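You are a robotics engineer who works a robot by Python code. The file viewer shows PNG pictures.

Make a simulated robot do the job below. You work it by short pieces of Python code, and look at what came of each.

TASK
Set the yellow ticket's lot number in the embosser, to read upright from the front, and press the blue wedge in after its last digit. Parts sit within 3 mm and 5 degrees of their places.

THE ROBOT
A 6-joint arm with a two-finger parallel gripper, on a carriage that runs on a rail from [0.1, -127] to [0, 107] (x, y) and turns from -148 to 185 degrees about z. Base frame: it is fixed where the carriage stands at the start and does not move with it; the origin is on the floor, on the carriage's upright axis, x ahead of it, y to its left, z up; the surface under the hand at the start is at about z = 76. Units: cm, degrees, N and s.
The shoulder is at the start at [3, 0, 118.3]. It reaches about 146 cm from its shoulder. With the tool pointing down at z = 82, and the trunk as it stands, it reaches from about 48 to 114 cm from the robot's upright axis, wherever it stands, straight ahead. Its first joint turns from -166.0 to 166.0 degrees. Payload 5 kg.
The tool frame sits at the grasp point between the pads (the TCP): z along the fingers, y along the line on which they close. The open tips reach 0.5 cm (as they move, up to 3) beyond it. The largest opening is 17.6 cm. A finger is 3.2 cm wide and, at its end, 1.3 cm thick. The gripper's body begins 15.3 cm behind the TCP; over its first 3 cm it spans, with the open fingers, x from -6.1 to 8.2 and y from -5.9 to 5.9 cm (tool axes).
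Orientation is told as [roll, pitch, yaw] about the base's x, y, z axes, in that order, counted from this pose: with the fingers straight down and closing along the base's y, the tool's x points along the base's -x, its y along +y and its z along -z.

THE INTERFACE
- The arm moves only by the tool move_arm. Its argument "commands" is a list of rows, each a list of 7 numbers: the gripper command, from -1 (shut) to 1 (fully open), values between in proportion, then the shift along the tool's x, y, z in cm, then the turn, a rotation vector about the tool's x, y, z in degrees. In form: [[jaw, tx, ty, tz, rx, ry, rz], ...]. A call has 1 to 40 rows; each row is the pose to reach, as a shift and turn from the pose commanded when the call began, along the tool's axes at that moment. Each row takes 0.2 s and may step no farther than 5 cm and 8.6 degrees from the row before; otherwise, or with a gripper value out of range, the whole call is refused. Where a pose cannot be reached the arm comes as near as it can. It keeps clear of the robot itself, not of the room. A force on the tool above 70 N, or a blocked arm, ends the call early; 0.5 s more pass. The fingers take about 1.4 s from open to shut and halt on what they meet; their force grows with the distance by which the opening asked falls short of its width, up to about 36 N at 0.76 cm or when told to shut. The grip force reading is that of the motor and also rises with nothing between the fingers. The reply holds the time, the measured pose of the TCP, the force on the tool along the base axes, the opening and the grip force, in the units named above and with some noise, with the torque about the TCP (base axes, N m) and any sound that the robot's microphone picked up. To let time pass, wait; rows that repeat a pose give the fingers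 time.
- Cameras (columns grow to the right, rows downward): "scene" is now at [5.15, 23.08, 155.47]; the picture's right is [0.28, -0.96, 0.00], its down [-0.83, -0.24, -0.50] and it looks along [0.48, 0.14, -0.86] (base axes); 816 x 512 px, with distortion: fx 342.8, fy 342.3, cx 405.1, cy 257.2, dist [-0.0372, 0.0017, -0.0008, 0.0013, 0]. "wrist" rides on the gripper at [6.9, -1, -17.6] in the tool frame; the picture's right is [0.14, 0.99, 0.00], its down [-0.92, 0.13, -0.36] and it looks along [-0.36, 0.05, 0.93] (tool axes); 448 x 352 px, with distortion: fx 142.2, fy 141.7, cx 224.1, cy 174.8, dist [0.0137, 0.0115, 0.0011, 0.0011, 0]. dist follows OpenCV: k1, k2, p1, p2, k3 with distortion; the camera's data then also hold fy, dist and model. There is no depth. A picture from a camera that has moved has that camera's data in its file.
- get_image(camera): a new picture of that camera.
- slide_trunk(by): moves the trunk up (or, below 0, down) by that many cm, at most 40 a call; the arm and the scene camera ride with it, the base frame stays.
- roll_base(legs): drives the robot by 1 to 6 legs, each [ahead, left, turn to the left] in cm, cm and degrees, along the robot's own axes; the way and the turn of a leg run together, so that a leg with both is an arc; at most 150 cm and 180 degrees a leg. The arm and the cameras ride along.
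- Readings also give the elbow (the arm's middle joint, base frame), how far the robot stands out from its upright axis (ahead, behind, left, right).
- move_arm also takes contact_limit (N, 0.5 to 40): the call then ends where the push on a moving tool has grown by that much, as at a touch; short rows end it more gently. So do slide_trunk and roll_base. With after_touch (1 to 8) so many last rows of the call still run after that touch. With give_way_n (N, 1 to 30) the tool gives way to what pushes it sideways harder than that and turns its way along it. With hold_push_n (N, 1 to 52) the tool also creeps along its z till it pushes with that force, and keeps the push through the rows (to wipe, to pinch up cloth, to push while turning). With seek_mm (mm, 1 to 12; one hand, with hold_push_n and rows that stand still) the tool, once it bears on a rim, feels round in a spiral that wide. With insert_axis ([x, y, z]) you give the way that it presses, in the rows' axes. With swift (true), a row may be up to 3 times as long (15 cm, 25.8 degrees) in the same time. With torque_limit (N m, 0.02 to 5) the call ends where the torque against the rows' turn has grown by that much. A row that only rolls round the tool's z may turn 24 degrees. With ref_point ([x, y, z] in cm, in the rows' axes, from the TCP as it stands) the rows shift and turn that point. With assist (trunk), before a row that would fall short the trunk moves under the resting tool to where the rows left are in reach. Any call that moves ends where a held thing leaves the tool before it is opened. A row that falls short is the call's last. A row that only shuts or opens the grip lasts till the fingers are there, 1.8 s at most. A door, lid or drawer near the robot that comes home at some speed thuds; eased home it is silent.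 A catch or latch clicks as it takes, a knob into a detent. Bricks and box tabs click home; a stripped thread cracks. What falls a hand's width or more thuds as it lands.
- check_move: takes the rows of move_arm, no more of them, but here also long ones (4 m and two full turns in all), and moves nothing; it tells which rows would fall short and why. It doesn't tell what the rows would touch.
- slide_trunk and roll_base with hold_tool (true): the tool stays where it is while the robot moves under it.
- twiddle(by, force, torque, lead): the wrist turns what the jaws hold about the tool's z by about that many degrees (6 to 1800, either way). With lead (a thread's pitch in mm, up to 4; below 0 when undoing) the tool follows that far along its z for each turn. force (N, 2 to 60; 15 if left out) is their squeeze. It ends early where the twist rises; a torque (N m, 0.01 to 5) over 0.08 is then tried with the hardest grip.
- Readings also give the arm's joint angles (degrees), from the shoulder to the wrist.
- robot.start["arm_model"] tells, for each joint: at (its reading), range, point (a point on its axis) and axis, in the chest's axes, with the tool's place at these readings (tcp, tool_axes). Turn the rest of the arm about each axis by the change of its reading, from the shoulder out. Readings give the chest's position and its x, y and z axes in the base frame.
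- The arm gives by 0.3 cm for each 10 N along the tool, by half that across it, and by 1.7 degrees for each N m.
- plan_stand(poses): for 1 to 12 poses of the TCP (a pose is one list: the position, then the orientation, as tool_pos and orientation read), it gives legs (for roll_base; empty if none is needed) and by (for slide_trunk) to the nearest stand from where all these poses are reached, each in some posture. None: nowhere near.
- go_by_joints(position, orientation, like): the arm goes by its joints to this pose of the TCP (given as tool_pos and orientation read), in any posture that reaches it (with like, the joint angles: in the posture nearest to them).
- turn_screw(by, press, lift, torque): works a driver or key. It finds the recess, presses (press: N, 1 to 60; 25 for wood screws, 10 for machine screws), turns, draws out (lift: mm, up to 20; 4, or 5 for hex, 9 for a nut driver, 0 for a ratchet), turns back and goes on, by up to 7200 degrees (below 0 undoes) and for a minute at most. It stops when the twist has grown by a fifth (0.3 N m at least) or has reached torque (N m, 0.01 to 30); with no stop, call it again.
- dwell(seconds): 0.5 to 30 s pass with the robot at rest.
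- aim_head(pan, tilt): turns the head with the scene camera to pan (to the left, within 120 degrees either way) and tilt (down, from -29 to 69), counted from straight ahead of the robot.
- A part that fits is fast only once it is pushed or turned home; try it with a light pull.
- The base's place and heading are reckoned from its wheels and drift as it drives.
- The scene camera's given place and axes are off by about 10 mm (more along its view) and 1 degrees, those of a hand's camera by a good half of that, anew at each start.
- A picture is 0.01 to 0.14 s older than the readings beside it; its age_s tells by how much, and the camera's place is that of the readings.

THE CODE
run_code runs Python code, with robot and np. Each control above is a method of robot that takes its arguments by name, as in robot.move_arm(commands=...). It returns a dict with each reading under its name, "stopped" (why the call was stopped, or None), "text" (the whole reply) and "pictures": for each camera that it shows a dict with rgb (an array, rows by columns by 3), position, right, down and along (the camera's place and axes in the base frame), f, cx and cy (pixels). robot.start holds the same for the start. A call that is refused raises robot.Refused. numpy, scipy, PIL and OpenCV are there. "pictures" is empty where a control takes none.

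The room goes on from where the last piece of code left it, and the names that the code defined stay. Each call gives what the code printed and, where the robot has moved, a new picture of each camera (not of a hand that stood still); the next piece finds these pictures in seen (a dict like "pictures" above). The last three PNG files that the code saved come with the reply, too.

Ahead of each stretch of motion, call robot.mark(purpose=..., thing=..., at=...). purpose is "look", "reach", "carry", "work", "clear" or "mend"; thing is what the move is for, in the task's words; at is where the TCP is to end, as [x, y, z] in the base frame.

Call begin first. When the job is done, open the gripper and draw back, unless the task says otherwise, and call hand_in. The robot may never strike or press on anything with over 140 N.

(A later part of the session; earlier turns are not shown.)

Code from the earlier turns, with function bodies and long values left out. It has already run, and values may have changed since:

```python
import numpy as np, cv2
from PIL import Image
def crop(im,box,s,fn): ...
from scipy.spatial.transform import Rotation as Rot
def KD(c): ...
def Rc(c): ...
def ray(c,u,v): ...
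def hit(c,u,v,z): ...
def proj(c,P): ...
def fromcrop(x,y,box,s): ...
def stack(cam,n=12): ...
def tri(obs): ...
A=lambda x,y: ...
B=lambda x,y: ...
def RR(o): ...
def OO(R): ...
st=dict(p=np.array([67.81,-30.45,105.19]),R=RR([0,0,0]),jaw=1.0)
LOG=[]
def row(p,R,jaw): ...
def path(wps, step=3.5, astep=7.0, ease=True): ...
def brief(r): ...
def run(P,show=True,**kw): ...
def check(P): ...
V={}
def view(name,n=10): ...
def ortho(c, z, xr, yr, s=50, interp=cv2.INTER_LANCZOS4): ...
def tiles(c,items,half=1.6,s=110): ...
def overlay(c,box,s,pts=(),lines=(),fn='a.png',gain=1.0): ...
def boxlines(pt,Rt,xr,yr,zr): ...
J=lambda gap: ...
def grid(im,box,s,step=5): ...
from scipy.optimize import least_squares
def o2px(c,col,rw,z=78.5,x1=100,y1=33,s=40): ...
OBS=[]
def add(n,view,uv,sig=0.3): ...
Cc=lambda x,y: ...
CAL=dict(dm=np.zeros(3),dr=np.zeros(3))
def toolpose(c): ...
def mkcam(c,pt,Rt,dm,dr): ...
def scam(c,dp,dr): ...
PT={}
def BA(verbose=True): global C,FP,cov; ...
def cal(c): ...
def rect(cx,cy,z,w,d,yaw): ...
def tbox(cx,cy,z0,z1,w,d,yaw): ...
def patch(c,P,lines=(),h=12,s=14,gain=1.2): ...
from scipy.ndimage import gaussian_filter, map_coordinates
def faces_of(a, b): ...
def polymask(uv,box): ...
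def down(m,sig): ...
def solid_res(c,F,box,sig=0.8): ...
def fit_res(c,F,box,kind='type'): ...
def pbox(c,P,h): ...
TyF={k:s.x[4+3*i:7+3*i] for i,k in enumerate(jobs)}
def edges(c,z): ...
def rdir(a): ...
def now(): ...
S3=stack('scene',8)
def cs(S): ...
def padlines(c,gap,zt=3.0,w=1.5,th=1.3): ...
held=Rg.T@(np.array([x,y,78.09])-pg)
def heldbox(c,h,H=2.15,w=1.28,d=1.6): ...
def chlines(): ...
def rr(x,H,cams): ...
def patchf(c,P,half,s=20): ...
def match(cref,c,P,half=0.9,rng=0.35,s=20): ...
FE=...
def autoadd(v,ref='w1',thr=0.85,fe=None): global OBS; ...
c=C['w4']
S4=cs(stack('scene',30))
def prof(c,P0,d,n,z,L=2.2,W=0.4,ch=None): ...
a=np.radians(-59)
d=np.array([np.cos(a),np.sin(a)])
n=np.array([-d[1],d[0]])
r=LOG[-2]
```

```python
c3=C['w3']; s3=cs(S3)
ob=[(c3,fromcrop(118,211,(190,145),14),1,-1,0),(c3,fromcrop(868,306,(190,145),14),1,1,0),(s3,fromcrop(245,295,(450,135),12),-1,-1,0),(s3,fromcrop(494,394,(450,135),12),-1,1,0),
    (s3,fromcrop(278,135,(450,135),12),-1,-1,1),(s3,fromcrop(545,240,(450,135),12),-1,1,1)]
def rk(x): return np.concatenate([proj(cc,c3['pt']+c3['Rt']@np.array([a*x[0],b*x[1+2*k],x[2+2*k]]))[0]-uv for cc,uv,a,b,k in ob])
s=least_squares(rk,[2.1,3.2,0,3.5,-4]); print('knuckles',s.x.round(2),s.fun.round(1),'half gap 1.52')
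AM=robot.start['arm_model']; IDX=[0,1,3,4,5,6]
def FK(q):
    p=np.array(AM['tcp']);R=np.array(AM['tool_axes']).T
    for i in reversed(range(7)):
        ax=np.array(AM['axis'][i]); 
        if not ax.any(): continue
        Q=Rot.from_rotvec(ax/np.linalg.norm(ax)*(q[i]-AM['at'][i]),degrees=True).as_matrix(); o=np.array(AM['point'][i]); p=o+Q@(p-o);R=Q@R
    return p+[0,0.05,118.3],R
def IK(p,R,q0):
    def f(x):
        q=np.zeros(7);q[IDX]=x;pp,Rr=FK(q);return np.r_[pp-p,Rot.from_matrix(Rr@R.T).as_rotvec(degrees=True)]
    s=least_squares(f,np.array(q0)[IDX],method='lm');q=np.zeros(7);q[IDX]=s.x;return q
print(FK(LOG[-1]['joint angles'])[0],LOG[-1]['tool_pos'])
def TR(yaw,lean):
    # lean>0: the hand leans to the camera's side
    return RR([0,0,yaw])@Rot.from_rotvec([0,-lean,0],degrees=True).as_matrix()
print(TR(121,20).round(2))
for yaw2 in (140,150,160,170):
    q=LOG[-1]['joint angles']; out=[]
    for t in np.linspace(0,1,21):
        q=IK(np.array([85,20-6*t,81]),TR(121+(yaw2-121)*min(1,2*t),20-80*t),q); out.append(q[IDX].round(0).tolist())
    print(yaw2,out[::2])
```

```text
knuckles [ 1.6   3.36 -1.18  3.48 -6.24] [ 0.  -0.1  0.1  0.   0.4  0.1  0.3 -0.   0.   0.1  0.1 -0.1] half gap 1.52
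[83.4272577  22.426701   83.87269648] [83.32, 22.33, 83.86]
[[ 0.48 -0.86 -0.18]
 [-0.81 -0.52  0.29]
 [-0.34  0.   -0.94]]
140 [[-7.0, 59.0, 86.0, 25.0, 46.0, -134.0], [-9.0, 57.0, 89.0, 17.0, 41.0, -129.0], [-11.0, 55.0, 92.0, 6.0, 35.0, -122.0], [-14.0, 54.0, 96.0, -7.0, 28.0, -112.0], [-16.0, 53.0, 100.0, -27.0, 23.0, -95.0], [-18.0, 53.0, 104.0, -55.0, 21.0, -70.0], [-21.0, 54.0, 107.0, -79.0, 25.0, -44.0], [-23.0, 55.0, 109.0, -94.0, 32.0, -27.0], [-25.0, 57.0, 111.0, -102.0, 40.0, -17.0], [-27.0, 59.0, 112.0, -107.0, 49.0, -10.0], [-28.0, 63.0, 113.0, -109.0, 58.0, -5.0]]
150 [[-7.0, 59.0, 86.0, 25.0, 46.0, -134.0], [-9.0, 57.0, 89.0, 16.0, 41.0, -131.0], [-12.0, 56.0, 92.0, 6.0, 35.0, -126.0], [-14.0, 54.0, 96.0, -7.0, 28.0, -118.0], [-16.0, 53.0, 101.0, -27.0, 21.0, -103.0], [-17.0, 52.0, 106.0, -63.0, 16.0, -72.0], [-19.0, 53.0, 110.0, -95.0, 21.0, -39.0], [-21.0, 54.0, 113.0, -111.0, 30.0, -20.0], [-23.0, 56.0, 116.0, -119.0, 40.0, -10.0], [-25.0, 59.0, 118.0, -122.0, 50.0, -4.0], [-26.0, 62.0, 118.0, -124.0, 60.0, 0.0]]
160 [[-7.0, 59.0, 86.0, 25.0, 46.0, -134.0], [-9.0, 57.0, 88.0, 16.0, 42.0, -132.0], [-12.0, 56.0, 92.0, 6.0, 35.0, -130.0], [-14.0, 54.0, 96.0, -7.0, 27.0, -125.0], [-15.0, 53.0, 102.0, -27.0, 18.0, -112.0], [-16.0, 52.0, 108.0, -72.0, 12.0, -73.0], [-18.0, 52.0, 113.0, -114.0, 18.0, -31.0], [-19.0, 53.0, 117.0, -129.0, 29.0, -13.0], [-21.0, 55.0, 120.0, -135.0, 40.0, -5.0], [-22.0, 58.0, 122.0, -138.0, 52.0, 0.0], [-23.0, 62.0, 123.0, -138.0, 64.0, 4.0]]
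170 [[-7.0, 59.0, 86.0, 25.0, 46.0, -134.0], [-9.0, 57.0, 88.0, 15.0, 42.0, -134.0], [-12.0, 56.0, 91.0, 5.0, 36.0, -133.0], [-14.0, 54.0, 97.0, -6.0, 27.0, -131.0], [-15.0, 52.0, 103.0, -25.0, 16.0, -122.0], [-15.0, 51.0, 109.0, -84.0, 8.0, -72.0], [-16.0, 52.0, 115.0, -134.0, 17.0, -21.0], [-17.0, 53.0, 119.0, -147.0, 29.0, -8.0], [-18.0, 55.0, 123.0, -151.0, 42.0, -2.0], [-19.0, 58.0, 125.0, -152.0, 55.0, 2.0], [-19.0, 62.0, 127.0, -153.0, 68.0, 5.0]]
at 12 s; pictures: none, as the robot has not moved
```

```python
ZT=75.8
def boxpts(xr,yr,zr,d=0.4):
    g=[np.linspace(a,b,max(2,int(abs(b-a)/d)+2)) for a,b in(xr,yr,zr)]
    P=np.stack(np.meshgrid(*g,indexing='ij'),-1); m=np.ones(P.shape[:3],bool); m[1:-1,1:-1,1:-1]=False
    return P[m]
def handpts(g):
    F=[boxpts((-1.5,1.5),(g/2,g/2+1.3),(3.0,-0.2),.3),boxpts((-1.6,1.6),(g/2,g/2+2.9),(-0.3,-7.3),.5),boxpts((-1.6,1.6),(g/2+1.3,g/2+2.3),(0.0,-0.3),.5)]
    for t in np.linspace(0,1,8): 
        yc=(g/2+2)*(1-t)+4.2*t; F.append(boxpts((-1.6,1.6),(yc-1.3,yc+1.3),(-7.3-8*t,-7.4-8*t),1.))
    F=np.vstack(F);F=np.vstack([F,F*[1,-1,1]])
    B_=np.vstack([boxpts((-4.2,4.2),(-5.9,5.9),(-15.3,-24),1.),boxpts((-6.1,-4),(-1.9,1.9),(-16.3,-21),1.),boxpts((4.8,9.3),(-2.8,0.9),(-17.4,-21.5),1.),boxpts((-4.8,4.8),(-4.8,4.8),(-24,-40),1.5)])
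    return np.vstack([F,B_])
def OB(cx,cy,z0,z1,w,d,yaw=0): return (np.array([cx,cy,(z0+z1)/2]),np.array([d/2,w/2,(z1-z0)/2]),Rot.from_euler('z',yaw,degrees=True).as_matrix())
ENV=dict(rack=OB(93.68,19.05,70,77.42,21,9.95),base=OB(78.62,20.95,70,76.62,16.7,5.85),frame=OB(78.6,21.05,70,78.0,8.7,3.1),hinge=OB(78.6,27.9,70,83,3.2,3.8),platen=OB(78.6,28.3,82,91,3.0,2.4),
   lever=OB(78.6,31.0,88,96,2.8,2.0),post=OB(80.6,1.2,70,96,1.3,1.3),plate=OB(80.2,-6,70,77,18.5,12.2),wedge=OB(83.35,8.64,70,78.6,1.6,1.6,45),ticket=OB(108,22.5,70,86,15,8))
for k,(x,y) in dict(d0=(96.45,10.7),d8=(96.45,19.05),d1=(96.45,27.4),d9=(90.92,14.88),d3=(90.92,23.25)).items(): ENV[k]=OB(x,y,70,78.8,1.3,1.6)
for k in '752': ENV['t'+k]=OB(TyF[k][0],TyF[k][1],70,78.1,1.3,1.6,TyF[k][2])
def clear(p,R,g,skip=(),n=4):
    P=handpts(g)@R.T+p; out={}
    for k,(c0,h,Q) in ENV.items():
        if k in skip: continue
        q=np.abs((P-c0)@Q)-h; out[k]=float((np.linalg.norm(np.maximum(q,0),axis=1)+np.minimum(q.max(1),0)).min())
    if 'table' not in skip: out['table']=float(P[P[:,0]>70][:,2].min()-ZT)
    return [(k,round(v,2)) for k,v in sorted(out.items(),key=lambda t:t[1])[:n]]
def lying_grasp(cen,yaw,al,a1,b1=0.05):
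    R=TR(yaw,al); dd=-np.array([np.cos(np.radians(yaw)),np.sin(np.radians(yaw)),0])
    cor=np.array([cen[0],cen[1],ZT+b1])-a1*dd
    return cor-R@np.array([1.5,0,3.0]),R
cen=np.array([85.94,20.65])
for al,a1 in((20,-1.3),(20,-0.9),(20,-0.5),(30,-1.0),(30,-0.5),(45,-0.7)):
    p,R=lying_grasp(cen,121,al,a1); print(al,a1,p.round(2),clear(p,R,2.2,('table',)))
def erect_pose(loc,yaw2,al,a1,rho,b1=0.05):
    p,R=lying_grasp([0,0],121,al,a1,b1); dd=-np.array([np.cos(np.radians(121)),np.sin(np.radians(121)),0])
    foot=R.T@(np.array([0,0,ZT+0.65])-1.2*dd-p)
    R2=TR(yaw2,al-90+rho); p2=np.array([loc[0],loc[1],0])-R2@foot; p2[2]=0
    p2[2]=ZT+0.1-(R2@np.array([-1.5,0,3.0]))[2]
    return p2,R2,(p2+R2@foot)[2]-ZT
res=[]
for yaw2 in(130,145,160,172):
    best=[]
    for x in np.arange(83.5,87.1,0.7):
        for y in np.arange(12,23,1.0):
            p2,R2,h=erect_pose((x,y),yaw2,20,-1.3,8); cl=clear(p2,R2,2.6,('table',),2); best.append((cl[0][1],round(x,1),y,cl))
    best.sort(reverse=True); print(yaw2,h.round(2),best[:2])
for yaw2 in(135,150): 
    p2,R2,h=erect_pose((92,4),yaw2,20,-1.3,8); print(clear(p2,R2,2.6,('table',)))
```

```text
20 -1.3 [86.41 19.86 79.18] [('rack', -0.2), ('d3', 1.0), ('t7', 1.47), ('base', 1.58)]
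20 -0.9 [86.21 20.21 79.18] [('rack', -0.01), ('d3', 0.9), ('base', 1.37), ('t7', 1.82)]
20 -0.5 [86.   20.55 79.18] [('rack', 0.16), ('d3', 0.82), ('base', 1.17), ('t7', 2.18)]
30 -1.0 [86.56 19.62 79.2 ] [('rack', -0.18), ('t7', 1.15), ('d3', 1.18), ('base', 1.68)]
30 -0.5 [86.3  20.05 79.2 ] [('rack', 0.0), ('d3', 0.98), ('base', 1.45), ('t7', 1.6)]
45 -0.7 [86.85 19.14 79.03] [('rack', -0.29), ('t7', 0.47), ('d3', 1.49), ('d9', 1.95)]
130 0.36 [(-0.68, np.float64(83.5), np.float64(12.0), [('platen', -0.68), ('hinge', -0.07)]), (-0.78, np.float64(84.9), np.float64(20.0), [('hinge', -0.78), ('frame', -0.64)])]
145 0.36 [(0.52, np.float64(85.6), np.float64(12.0), [('wedge', 0.52), ('t7', 0.71)]), (0.29, np.float64(84.9), np.float64(13.0), [('t7', 0.29), ('base', 0.36)])]
160 0.36 [(0.38, np.float64(84.9), np.float64(13.0), [('t5', 0.38), ('t7', 0.4)]), (0.3, np.float64(84.9), np.float64(16.0), [('frame', 0.3), ('base', 0.38)])]
172 0.36 [(0.5, np.float64(85.6), np.float64(16.0), [('frame', 0.5), ('t7', 0.51)]), (0.44, np.float64(85.6), np.float64(17.0), [('frame', 0.44), ('t7', 0.5)])]
[('rack', -0.2), ('plate', 0.52), ('platen', 0.54), ('wedge', 1.33)]
[('rack', -0.15), ('plate', 0.64), ('wedge', 1.63), ('post', 2.64)]
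at 12 s; pictures: none, as the robot has not moved
```

```python
def envdist(P,skip=()):
    out=9
    for k,(c0,h,Q) in ENV.items():
        if k in skip: continue
        q=np.abs((P-c0)@Q)-h; out=min(out,float((np.linalg.norm(np.maximum(q,0),axis=1)+np.minimum(q.max(1),0)).min()))
    return out
for yaw2 in(140,150,160,170):
    best=[]
    for x in np.arange(83.6,87.1,0.6):
        for y in np.arange(12,24,0.75):
            dt=envdist(rect(x,y,76.4,1.6,1.3,yaw2))
            if dt<0.9: continue
            p2,R2,h=erect_pose((x,y),yaw2,30,-0.9,8); cl=clear(p2,R2,2.6,('table',),2)
            cv_=clear(np.array([x,y,79.8]),TR(yaw2,0),2.6,('table',),1)
            best.append((min(cl[0][1],cv_[0][1]),round(float(x),1),float(y),cl,cv_,round(dt,1)))
    best.sort(reverse=True); print(yaw2,h.round(2))
    for b in best[:3]: print('   ',b)
for a1 in (0.2,0,-0.2):
    p,R=lying_grasp(cen,121,30,a1); print(a1,p.round(2),clear(p,R,2.3,('table',)))
```

```text
140 0.47
    (0.3, 85.4, 12.0, [('platen', 0.3), ('wedge', 0.42)], [('wedge', 0.42)], 2.3)
    (0.12, 84.8, 12.75, [('platen', 0.12), ('base', 0.36)], [('t7', 0.58)], 2.2)
    (0.06, 84.2, 12.75, [('base', 0.06), ('wedge', 0.44)], [('wedge', 0.23)], 1.6)
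150 0.47
    (0.5, 84.8, 12.75, [('t7', 0.5), ('base', 0.54)], [('t7', 0.5)], 2.3)
    (0.36, 85.4, 12.0, [('wedge', 0.36), ('t5', 0.47)], [('wedge', 0.36)], 2.2)
    (0.23, 84.2, 12.75, [('base', 0.23), ('wedge', 0.41)], [('wedge', 0.41)], 1.7)
160 0.47
    (0.4, 86.0, 12.0, [('wedge', 0.4), ('t7', 0.62)], [('rack', 0.41)], 1.8)
    (0.29, 84.8, 17.25, [('frame', 0.29), ('base', 0.39)], [('t7', 0.91)], 1.2)
    (0.2, 85.4, 12.0, [('wedge', 0.2), ('t5', 0.61)], [('wedge', 0.21)], 2.1)
170 0.47
    (0.6, 84.8, 16.5, [('base', 0.6), ('frame', 0.72)], [('t7', 0.82)], 1.0)
    (0.45, 84.8, 17.25, [('frame', 0.45), ('base', 0.6)], [('t7', 0.57)], 1.0)
    (0.28, 84.8, 18.75, [('frame', 0.28), ('base', 0.6)], [('t7', 0.38)], 1.7)
0.2 [85.94 20.65 79.2 ] [('rack', 0.31), ('d3', 0.68), ('base', 1.12), ('t7', 2.19)]
0 [86.04 20.48 79.2 ] [('rack', 0.22), ('d3', 0.77), ('base', 1.2), ('t7', 2.01)]
-0.2 [86.15 20.31 79.2 ] [('rack', 0.11), ('d3', 0.81), ('base', 1.29), ('t7', 1.84)]
at 12 s; pictures: none, as the robot has not moved
```

```python
def scan(yaws,xs,ys,al=30,a1=-0.9,rho=8):
  for yaw2 in yaws:
    best=[]
    for x in xs:
        for y in ys:
            dt=envdist(rect(x,y,76.4,1.6,1.3,yaw2))
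            if dt<1.2: continue
            p2,R2,h=erect_pose((x,y),yaw2,al,a1,rho); cl=clear(p2,R2,2.3,('table',),2)
            cv_=clear(np.array([x,y,79.8]),TR(yaw2,0),2.4,('table',),1)
            best.append((min(cl[0][1],cv_[0][1]),round(float(x),1),round(float(y),1),cl,cv_,round(dt,1)))
    best.sort(reverse=True); print(yaw2,h.round(2))
    for b in best[:2]: print('   ',b)
scan((165,172,178),np.arange(84.6,87.1,0.4),np.arange(18,23.1,0.5))
scan((135,145,155),np.arange(90,94.1,1),np.arange(-2,5,1.))
```

```text
165 0.47
    (0.28, 85.0, 18.5, [('frame', 0.28), ('base', 0.63)], [('t7', 0.29)], 1.4)
    (0.19, 85.0, 19.0, [('frame', 0.19), ('hinge', 0.33)], [('t7', 0.4)], 1.8)
172 0.47
    (0.58, 85.4, 20.0, [('frame', 0.58), ('hinge', 0.61)], [('t7', 0.62)], 2.5)
    (0.4, 85.8, 20.0, [('hinge', 0.4), ('frame', 0.82)], [('t7', 0.45)], 2.1)
178 0.47
    (0.91, 85.8, 20.5, [('hinge', 1.03), ('frame', 1.07)], [('t7', 0.91)], 2.2)
    (0.89, 86.2, 20.5, [('hinge', 0.93), ('t7', 1.07)], [('t7', 0.89)], 1.8)
135 0.47
    (2.26, 94.0, 0.0, [('plate', 2.26), ('post', 2.38)], [('plate', 4.8)], 6.7)
    (1.87, 94.0, 1.0, [('rack', 1.87), ('plate', 2.26)], [('rack', 4.42)], 6.5)
145 0.47
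    (1.19, 94.0, 2.0, [('rack', 1.19), ('post', 2.13)], [('rack', 3.51)], 5.5)
    (1.19, 93.0, 2.0, [('rack', 1.19), ('plate', 1.59)], [('rack', 3.51)], 5.5)
155 0.47
    (0.56, 94.0, 3.0, [('rack', 0.56), ('post', 0.82)], [('rack', 2.65)], 4.6)
    (0.56, 93.0, 3.0, [('rack', 0.56), ('post', 0.84)], [('rack', 2.65)], 4.6)
at 12 s; pictures: none, as the robot has not moved
```

```python
def pathclear(P,skip=('table',),n=2,every=1):
    w=[]
    for i,(p,R,j) in enumerate(P[::every]): w.append((clear(p,R,max((j+1)*8.8,1.5),skip,1)[0],i*every))
    w.sort(key=lambda t:t[0][1]); print(len(P),'rows; least clearance',w[:n])
pG,RG=lying_grasp(cen,121,30,0.0)
print(OO(RG))
P=path([(pG+[0,0,1.8],OO(RG),J(2.5))],step=2,astep=6); pathclear(P)
robot.mark(purpose="mend",thing="fallen type 4",at=pG.round(2).tolist())
r=run(P); now(); c=cal(view('w5',20))
lb=lambda cen,yaw=121: tbox(cen[0],cen[1],ZT,ZT+1.3,1.6,2.4,yaw)
Pl=np.array([*cen,76.5])
Image.fromarray(np.hstack([patch(c,Pl,h=18,s=15,gain=1.3),patch(c,Pl,lb(cen)+padlines(c,2.5),h=18,s=15,gain=1.3)])).save('a.png')
S5=cs(stack('scene',12)); overlay(S5,(470,150,510,190),22,(),lb(cen),'b.png',1.2)
```

```text
[  0. -30. 121.]
8 rows; least clearance [(('rack', 0.62), 7), (('rack', 0.99), 6)]
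{'stopped': None, 'time_s': 14.1, 'tool_pos': [85.93, 20.51, 80.95], 'orientation': [-0.2, -29.8, 120.7], 'wrist_force': [-0.1, -0.2, 0.8], 'torque': [-0.04, 0.03, 0.05], 'finger_gap': 2.42, 'grip_force': 0.2}
actual [86.07 20.42 80.9 ] [ -0.39 -29.89 120.88] cmd [86.04 20.48 81.  ] [  0. -30. 121.]
at 14 s; pictures: scene, wrist, a.png, b.png
```

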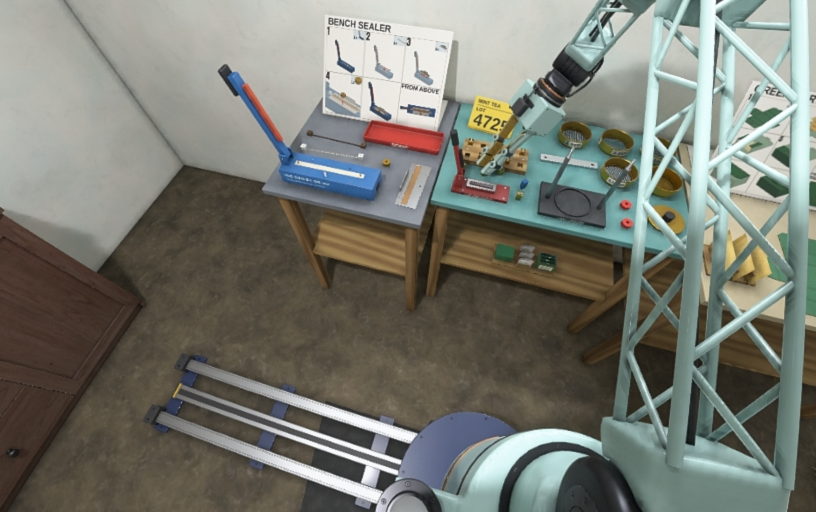

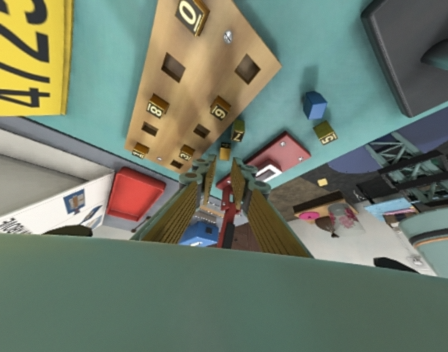

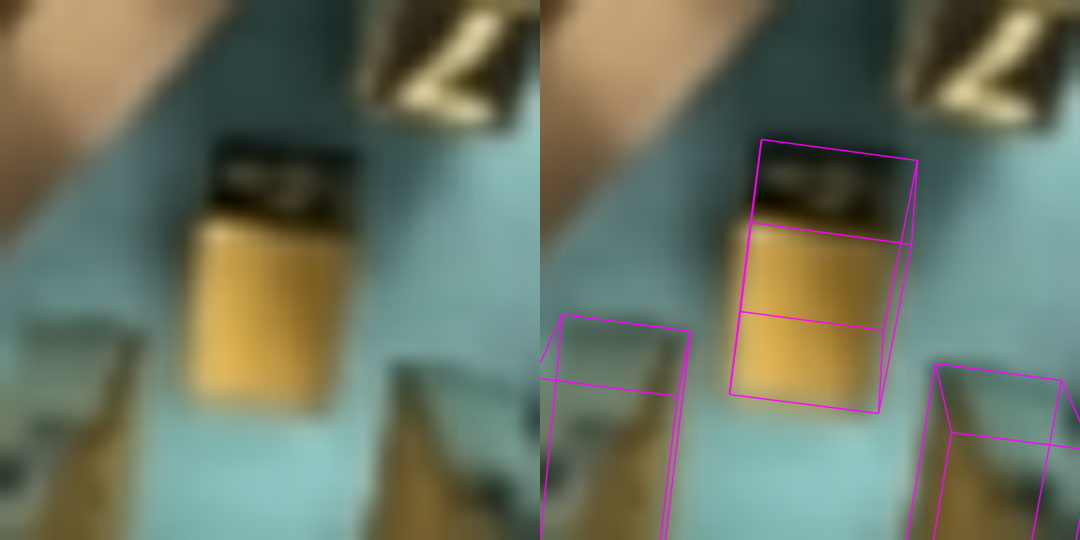

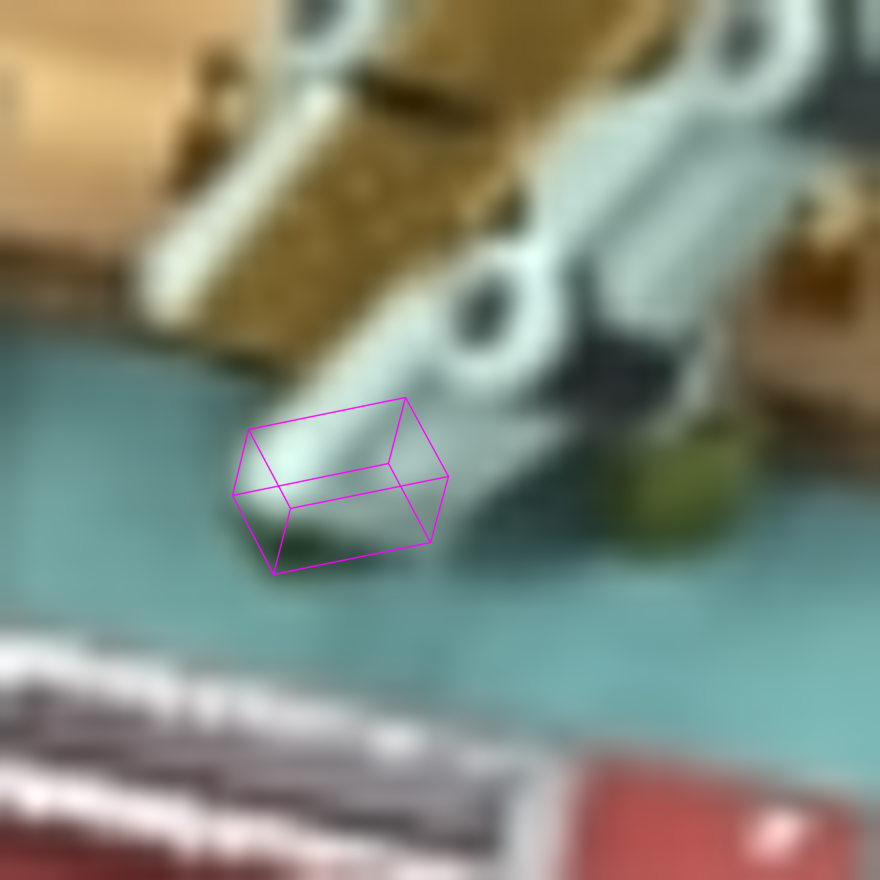

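```python
view('w5',60)
autoadd('w5',thr=0.8); BA(False); print({k:np.round(v,2) for k,v in CAL.items()},FP.round(2)); print({k:PT[k].round(2).tolist() for k in ('t7','t5','wedge','sBR','sFR','cBR','cFR','h4','h5','d9','rFR')})
c=C['w5']
def planeimg(c,o,eu,ev,hu,hv,s=100,gain=1):
    U,Vv=np.meshgrid(np.arange(-hu,hu,1/s),np.arange(hv,-hv,-1/s))
    uv=proj(c,(np.array(o)+U[...,None]*np.array(eu)+Vv[...,None]*np.array(ev)).reshape(-1,3)).reshape(*U.shape,2).astype(np.float32)
    return np.clip(cv2.remap(c['avg'],uv[...,0],uv[...,1],cv2.INTER_LANCZOS4)*gain,0,255).astype(np.uint8)
d3=np.array([*d,0]);n3=np.array([*n,0])
Image.fromarray(planeimg(c,np.array([*cen,ZT+.65])+1.2*d3,n3,[0,0,1],1.5,1.2,250,4)).save('a.png')
Image.fromarray(np.hstack([patch(c,[83.35,8.64,77.3],h=22,s=12,gain=1.4),patch(c,[78.66,9.46,77],tbox(*TyF['5'][:2],ZT,78.1,1.3,1.6,TyF['5'][2]),h=22,s=12,gain=1.4)])).save('b.png')
Image.fromarray(np.hstack([patch(c,Pl,lb(cen)+tbox(*TyF['7'][:2],ZT,78.1,1.3,1.6,TyF['7'][2]),h=35,s=12,gain=1.6)])).save('c.png')
```

```text
w5 [('rBL', 0.99), ('rFR', 0.87), ('h1', 0.95), ('h2', 0.89), ('h3', 0.95), ('h4', 0.94), ('h5', 0.81), ('rs1', 0.93), ('rs2', 0.82), ('sBL', 0.98), ('sBR', 0.86), ('sFR', 0.97), ('d0', 0.94), ('d8', 0.89), ('d9', 0.94), ('d3', 0.89), ('t7', 0.94), ('t5', 0.96), ('cBR', 0.98), ('cFR', 0.97), ('wedge', 0.93)]
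{'dm': array([-0.23,  0.16, -0.64]), 'dr': array([ 0.38, -0.02, -0.15]), 'sp': array([-0.38, -0.25, -0.1 ]), 'sr': array([-0.27,  0.22, -0.3 ])} [1.51 0.42 2.94]
{'t7': [87.28, 16.09, 78.29], 't5': [78.72, 9.52, 78.28], 'wedge': [83.4, 8.74, 78.8], 'sBR': [80.84, 13.88, 76.83], 'sFR': [76.5, 13.86, 76.88], 'cBR': [80.19, 16.73, 78.22], 'cFR': [77.27, 16.73, 78.26], 'h4': [90.94, 19.02, 77.57], 'h5': [90.95, 10.68, 77.56], 'd9': [90.79, 14.91, 78.93], 'rFR': [88.77, 8.64, 77.61]}
at 14 s; pictures: a.png, b.png, c.png
```

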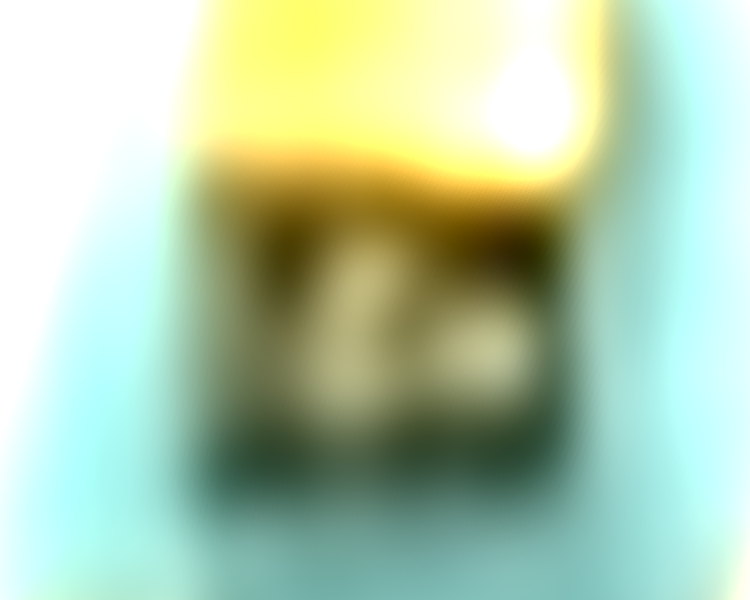

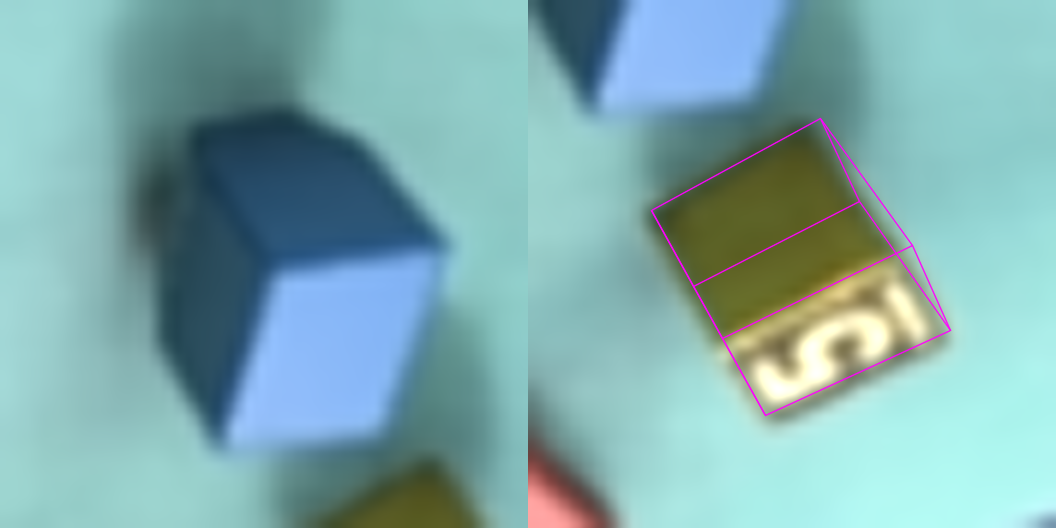

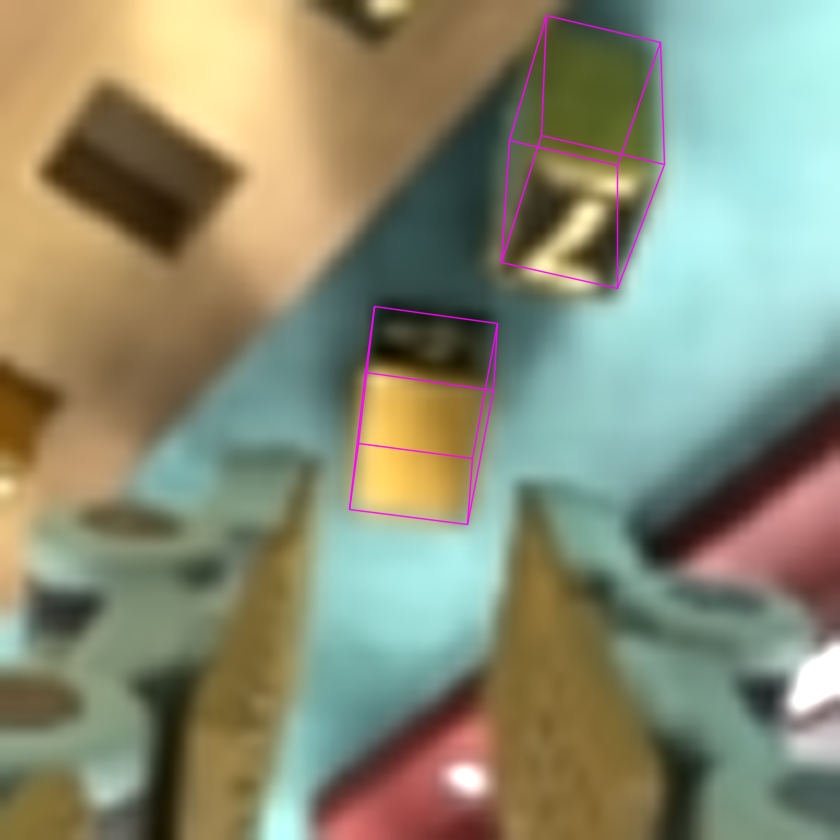

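```python
ZT=75.97
for k,(c0,h,Q) in ENV.items(): c0[2]+=0.1; h[2]+=0.1
def line(p1,step,R=None,jaw=None):
    p0=st['p'];n=max(1,int(np.ceil(np.linalg.norm(np.array(p1)-p0)/step-1e-6)))
    return [(p0+(np.array(p1)-p0)*(i+1)/n,st['R'] if R is None else R,st['jaw'] if jaw is None else jaw) for i in range(n)]
def zrows(p,zs,jaw=None,R=None): return [(np.array([p[0],p[1],z]),st['R'] if R is None else R,st['jaw'] if jaw is None else jaw) for z in zs]
cen=np.array([85.98,20.66])
pG,RG=lying_grasp(cen,121,30,0.05,0.0); print(pG)
r=run(zrows(pG,pG[2]+np.array([1.2,0.8,0.5,0.3,0.2,0.1,0,-0.1,-0.2,-0.3,-0.4])),contact_limit=3)
pt,Rt=now(); print('corner z',(pt+Rt@np.array([1.5,0,3.0])).round(2))
c=cal(view('w6',12))
Image.fromarray(np.hstack([patch(c,Pl,h=18,s=15,gain=1.6),patch(c,Pl,lb(cen)+padlines(c,2.45),h=18,s=15,gain=1.6)])).save('a.png')
```

```text
[86.05775112 20.5306004  79.31807621]
STOP time_s: 16.4
tool_pos: [86.08, 20.47, 79.27]
orientation: [-0.2, -29.8, 120.7]
wrist_force: [-1.0, 0.0, 0.5]
torque: [0.0, 0.03, 0.03]
finger_gap: 2.42
grip_force: 0.1
joint angles: [-3.9, 63.4, 0.0, 80.2, 32.8, 55.5, -140.2]
elbow: [63.27, 4.07, 143.21]
joints allow a turn about the tool's z of: [310.0, -30.0]
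trunk travel left (down, up): [-15.0, 20.0]
robot x, y, heading: [-0.35, -0.2, 0.1]
stands out: [101.4, 24.7, 130.0, 150.0]
chest position: [-0.01, 0.05, 118.3]
chest axes: [[1.0, 0.0, 0.0], [0.0, 1.0, 0.0], [0.0, 0.0, 1.0]]
head pan, tilt: [16.2, 59.8]
stopped in row 9: the force on the tool changed by as much as was asked; the commanded pose now lies on the row's line, as far along as the tool got
{'stopped': "stopped in row 9: the force on the tool changed by as much as was asked; the commanded pose now lies on the row's line, as far along as the tool got", 'time_s': 16.4, 'tool_pos': [86.08, 20.47, 79.27], 'orientation': [-0.2, -29.8, 120.7], 'wrist_force': [-1.0, 0.0, 0.5], 'torque': [0.0, 0.03, 0.03], 'finger_gap': 2.42, 'grip_force': 0.1}
actual [86.19 20.42 79.36] [ -0.22 -29.96 120.71] cmd [86.08 20.47 79.27] [ -0.2 -29.8 120.7]
corner z [86.1  20.6  76.02]
at 16 s; pictures: scene, wrist, a.png
```

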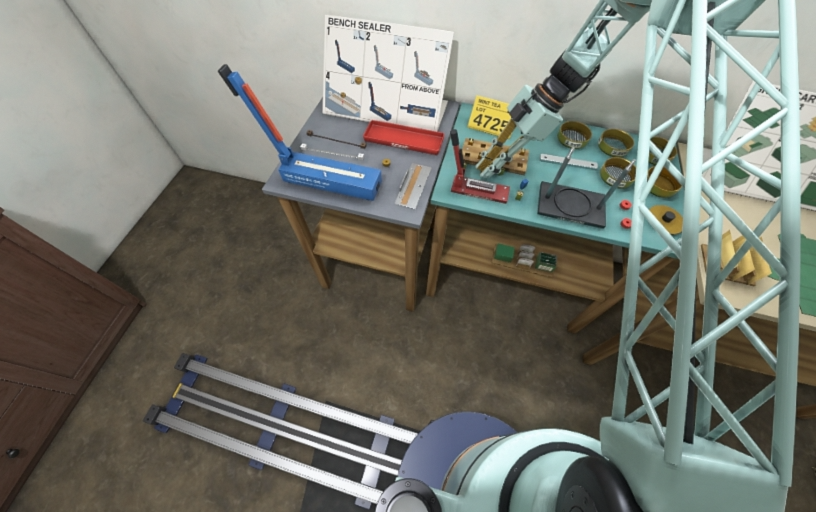

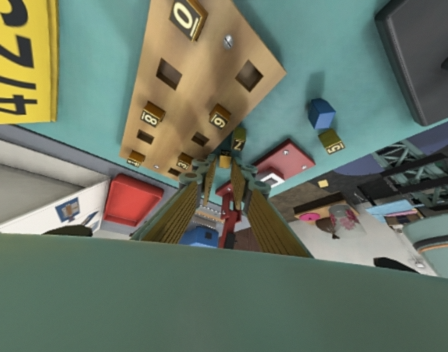

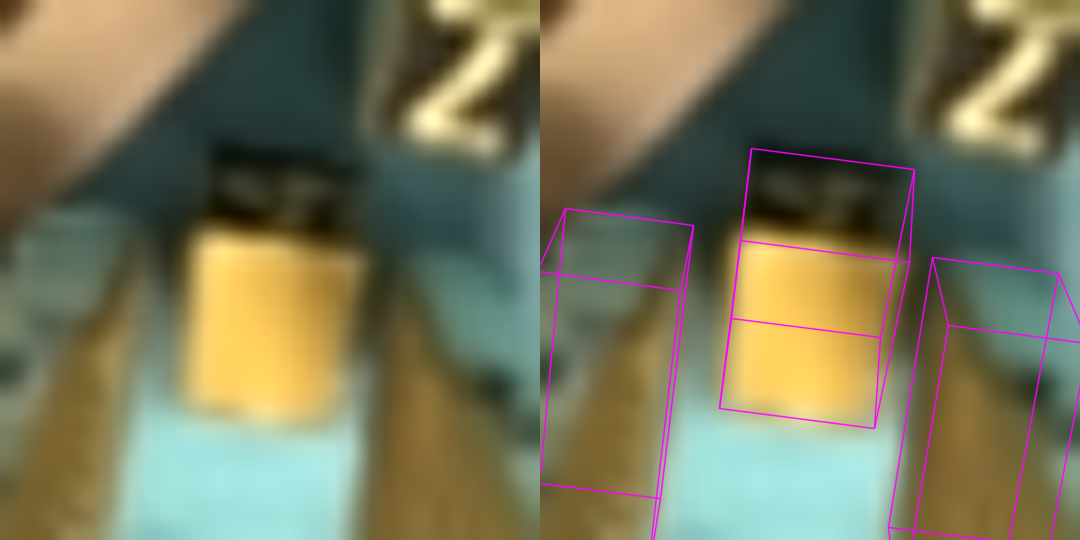

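```python
st['p']=np.array([pG[0],pG[1],79.30]); st['R']=RG
def run(P,show=True,**kw):
    r=None
    while P:
        Q,P=P[:40],P[40:]
        r=robot.move_arm(commands=[row(*q) for q in Q],**kw); LOG.append(r)
        if r['stopped']:
            print('STOP',r['stopped']); m=np.array(r['tool_pos'],float)
            if "row's line" in r['stopped']:
                import re
                i=int(re.search(r'row (\d+)',r['stopped']).group(1))-1; i=min(i,len(Q)-1)
                b=np.array(Q[i][0]); a=np.array(Q[i-1][0]) if i else st['p']; e=b-a
                p=a+e*((m-a)@e)/(e@e) if e@e>1e-8 else b
                st.update(p=p,R=Q[i][1],jaw=Q[i][2])
            else: st.update(p=m,R=RR(r['orientation']),jaw=Q[-1][2])
            break
        st.update(p=np.array(Q[-1][0],float),R=Q[-1][1],jaw=Q[-1][2])
    if show: brief(r)
    return r
p0=st['p']+[0,0,0.12]; j=st['jaw']
P=[(p0+a*n3+b*d3,RG,j) for a,b in((-0.3,0),(-0.65,0),(-0.95,0),(-0.95,0),(-0.7,0.1),(-0.62,0.45),(-0.6,0.8))]
pathclear(P)
r=run(P,contact_limit=12)
pt,Rt=now(); print('corner',(pt+Rt@np.array([1.5,0,3.0])).round(2))
c=cal(view('w7',12)); cen2=cen-0.45*n
Image.fromarray(np.hstack([patch(c,Pl,h=18,s=15,gain=1.6),patch(c,Pl,lb(cen2)+padlines(c,2.45),h=18,s=15,gain=1.6)])).save('a.png')
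```

```text
7 rows; least clearance [(('rack', 0.22), 6), (('rack', 0.37), 0)]
{'stopped': None, 'time_s': 18.3, 'tool_pos': [85.82, 19.51, 79.51], 'orientation': [-0.2, -29.8, 120.7], 'wrist_force': [0.3, 0.4, -0.4], 'torque': [0.02, -0.07, 0.0], 'finger_gap': 2.46, 'grip_force': 0.2}
actual [85.9  19.46 79.32] [ -0.34 -29.94 120.88] cmd [85.96 19.54 79.42] [  0. -30. 121.]
corner [85.82 19.64 75.97]
at 18 s; pictures: scene, wrist, a.png
```

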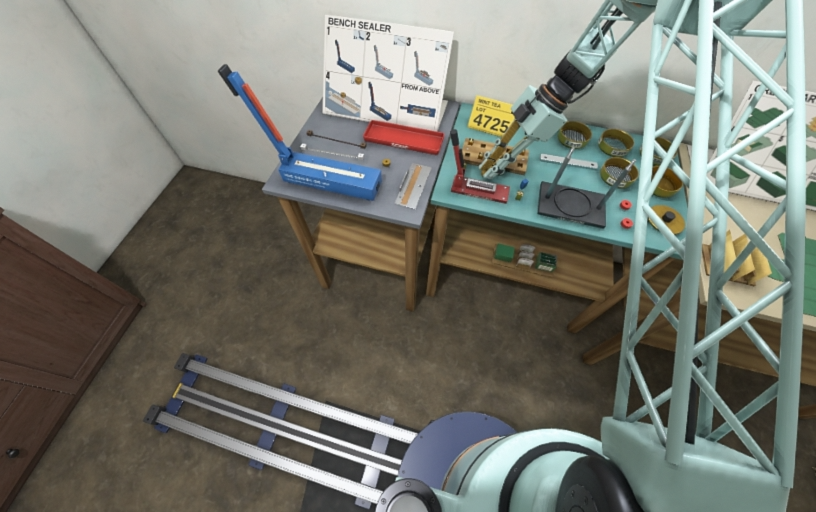

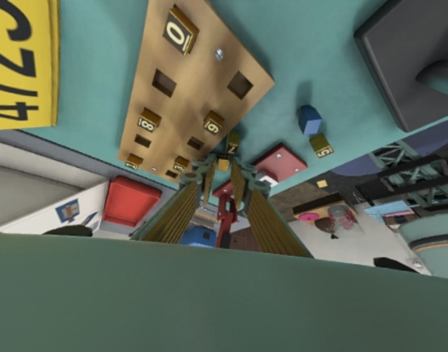

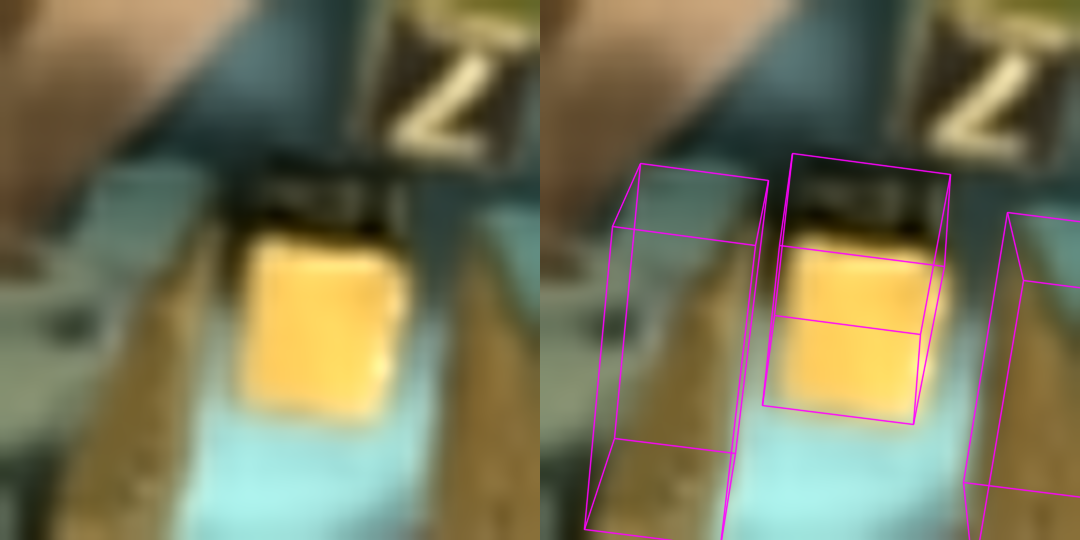

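```python
r=run([(st['p'],st['R'],J(1.2))]*2)
pt,Rt=now(); c=cal(view('w8',12)); cen2=cen-0.6*n
Image.fromarray(np.hstack([patch(c,Pl,h=18,s=15,gain=1.6),patch(c,Pl,lb(cen2)+padlines(c,1.6),h=18,s=15,gain=1.6)])).save('a.png')
overlay(c,(180,130,270,240),9,(),(),'b.png',1.6)
```

```text
{'stopped': None, 'time_s': 19.2, 'tool_pos': [85.81, 19.5, 79.54], 'orientation': [-0.2, -29.8, 120.7], 'wrist_force': [-0.1, 1.5, -0.4], 'torque': [0.01, 0.01, -0.02], 'finger_gap': 1.59, 'grip_force': 13.6}
actual [85.91 19.46 79.34] [ -0.4  -29.92 120.9 ] cmd [85.96 19.54 79.42] [  0. -30. 121.]
at 19 s; pictures: scene, wrist, a.png, b.png
```

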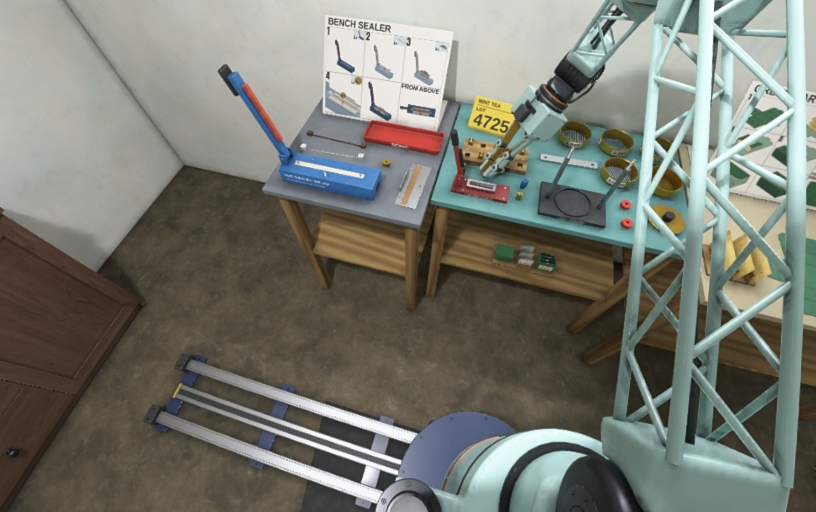

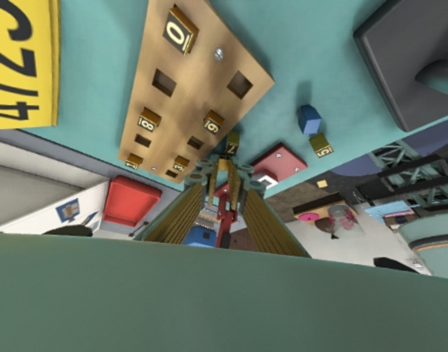

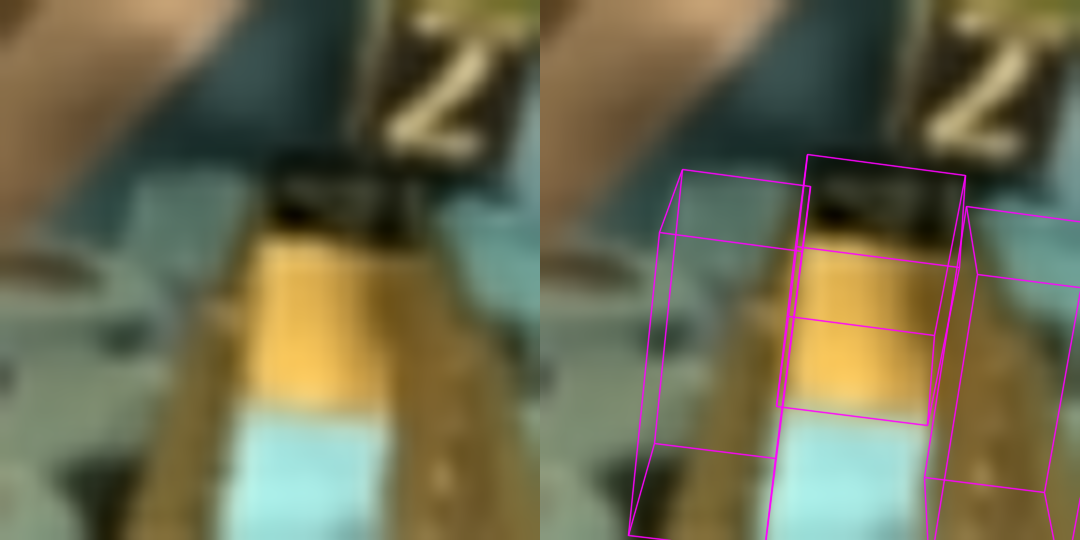

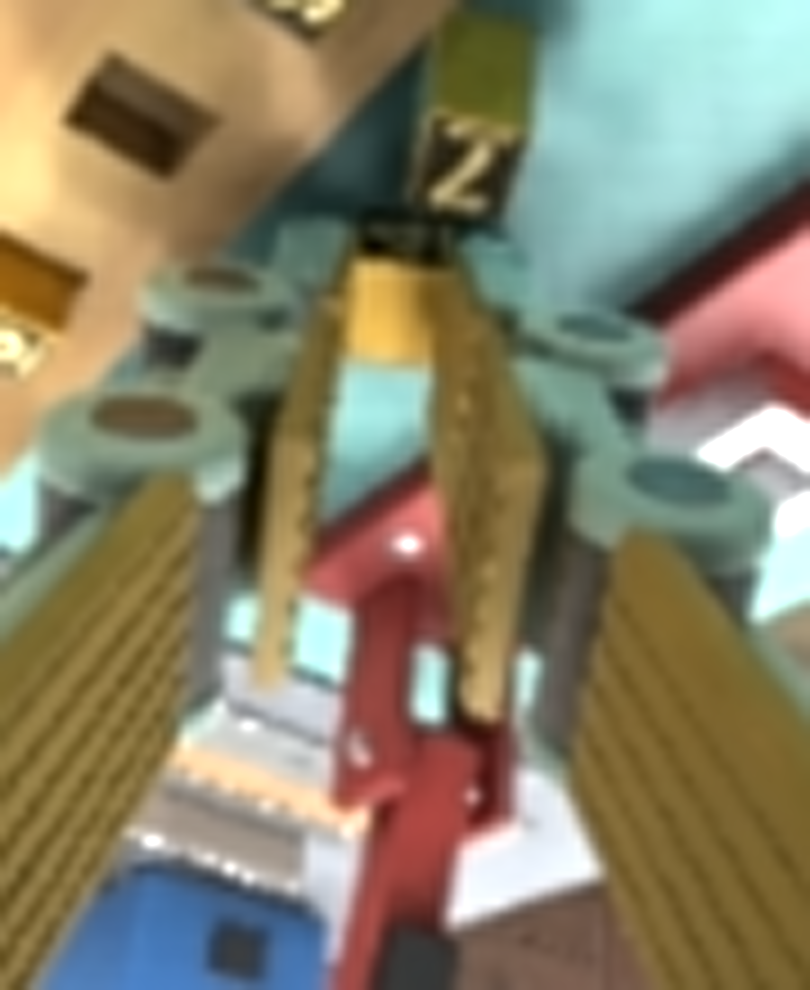

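```python
robot.mark(purpose="mend",thing="type 4, stand it up",at=[91.5,1.5,79.5])
r=run(line(st['p']+[-0.05,0,0.9],0.45))
c9=cal(view('w9',12))
def tipview(c,g=1.6,s=15): return overlay(c,(206,143,242,183),s,(),(),None,g)
Image.fromarray(np.hstack([tipview(V['w8']),tipview(c9)])).save('a.png')
```

```text
{'stopped': None, 'time_s': 20.2, 'tool_pos': [86.01, 19.57, 80.26], 'orientation': [-0.2, -29.8, 120.7], 'wrist_force': [-0.6, -0.3, -0.4], 'torque': [0.01, -0.02, 0.01], 'finger_gap': 1.59, 'grip_force': 14.0}
at 20 s; pictures: scene, wrist, a.png
```

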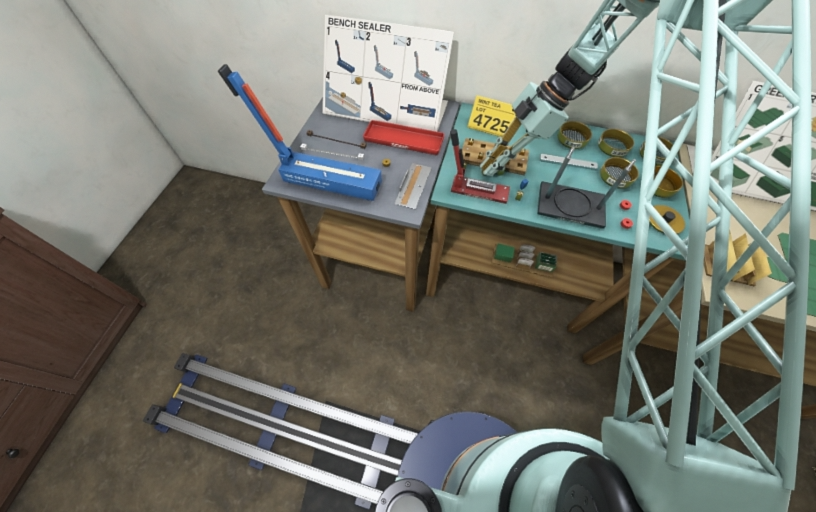

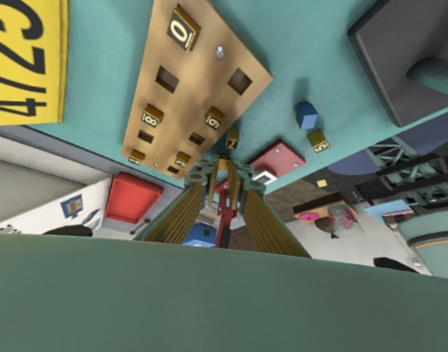

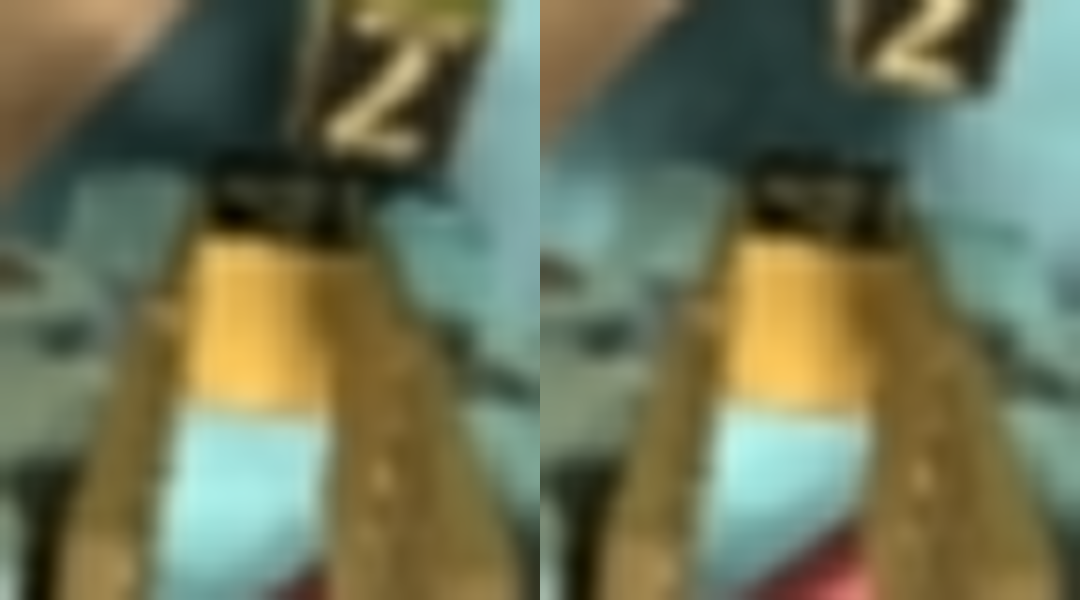

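```python
c8=cal(V['w8']); p8=np.array([85.87,19.48,79.40]); R8=c8['Rt']
Tc=R8.T@(np.array([*cen2,ZT+.65])-p8); Tc[1]=0; Tax=RG.T@d3   # centre and head direction in tool axes
Tb=RG.T@np.array([0,0,1.])
def typecorners(p,R): return np.array([p+R@(Tc+a*1.18*Tax+b*0.65*Tb+np.array([0,e*0.8,0])) for a in(-1,1) for b in(-1,1) for e in(-1,1)])
R2=TR(137,-53)
p2=np.array([93.3,0.5,0])-R2@(Tc-1.18*Tax); p2[2]=ZT-(R2@np.array([-1.5,0,3]))[2]
print(p2,'foot z',typecorners(p2,R2)[:4,2].round(2),'axis',(R2@Tax).round(2))
P=path([([86.1,18.9,82.6],[0,-28,121],J(1.2)),([88.3,11,83.6],[0,0,126],J(1.2)),([91.0,3.5,82.2],[0,38,134],J(1.2)),(p2+[0,0,1.0],OO(R2),J(1.2))],step=2.5,astep=6)
pathclear(P,skip=(),n=3); print([round(envdist(typecorners(p,R)),1) for p,R,_ in P]); print(check(P))
q=LOG[-1]['joint angles']
for p,R,_ in P[::3]: q=IK(p,R,q); print(q[IDX].round(0),end=' ')
```

```text
[91.47317515  2.20354173 78.97339833] foot z [76.43 76.43 76.59 76.59] axis [ 0.09 -0.08  0.99]
16 rows; least clearance [(('table', 1.0), 15), (('d9', 1.38), 4), (('t7', 1.49), 2)]
[2.2, 1.6, 1.5, 1.2, 1.4, 2.0, 1.9, 1.9, 2.3, 3.4, 4.3, 5.1, 5.5, 5.7, 5.8, 6.0]
every row is in reach
[  -3.   61.   81.   31.   56. -139.] [  -5.   57.   85.   20.   48. -133.] [  -8.   54.   92.   -6.   33. -114.] [-11.  53.  99. -52.  25. -72.] [-14.  56. 106. -96.  34. -29.] [ -16.   61.  108. -113.   48.  -12.]
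at 20 s; pictures: scene, wrist
```

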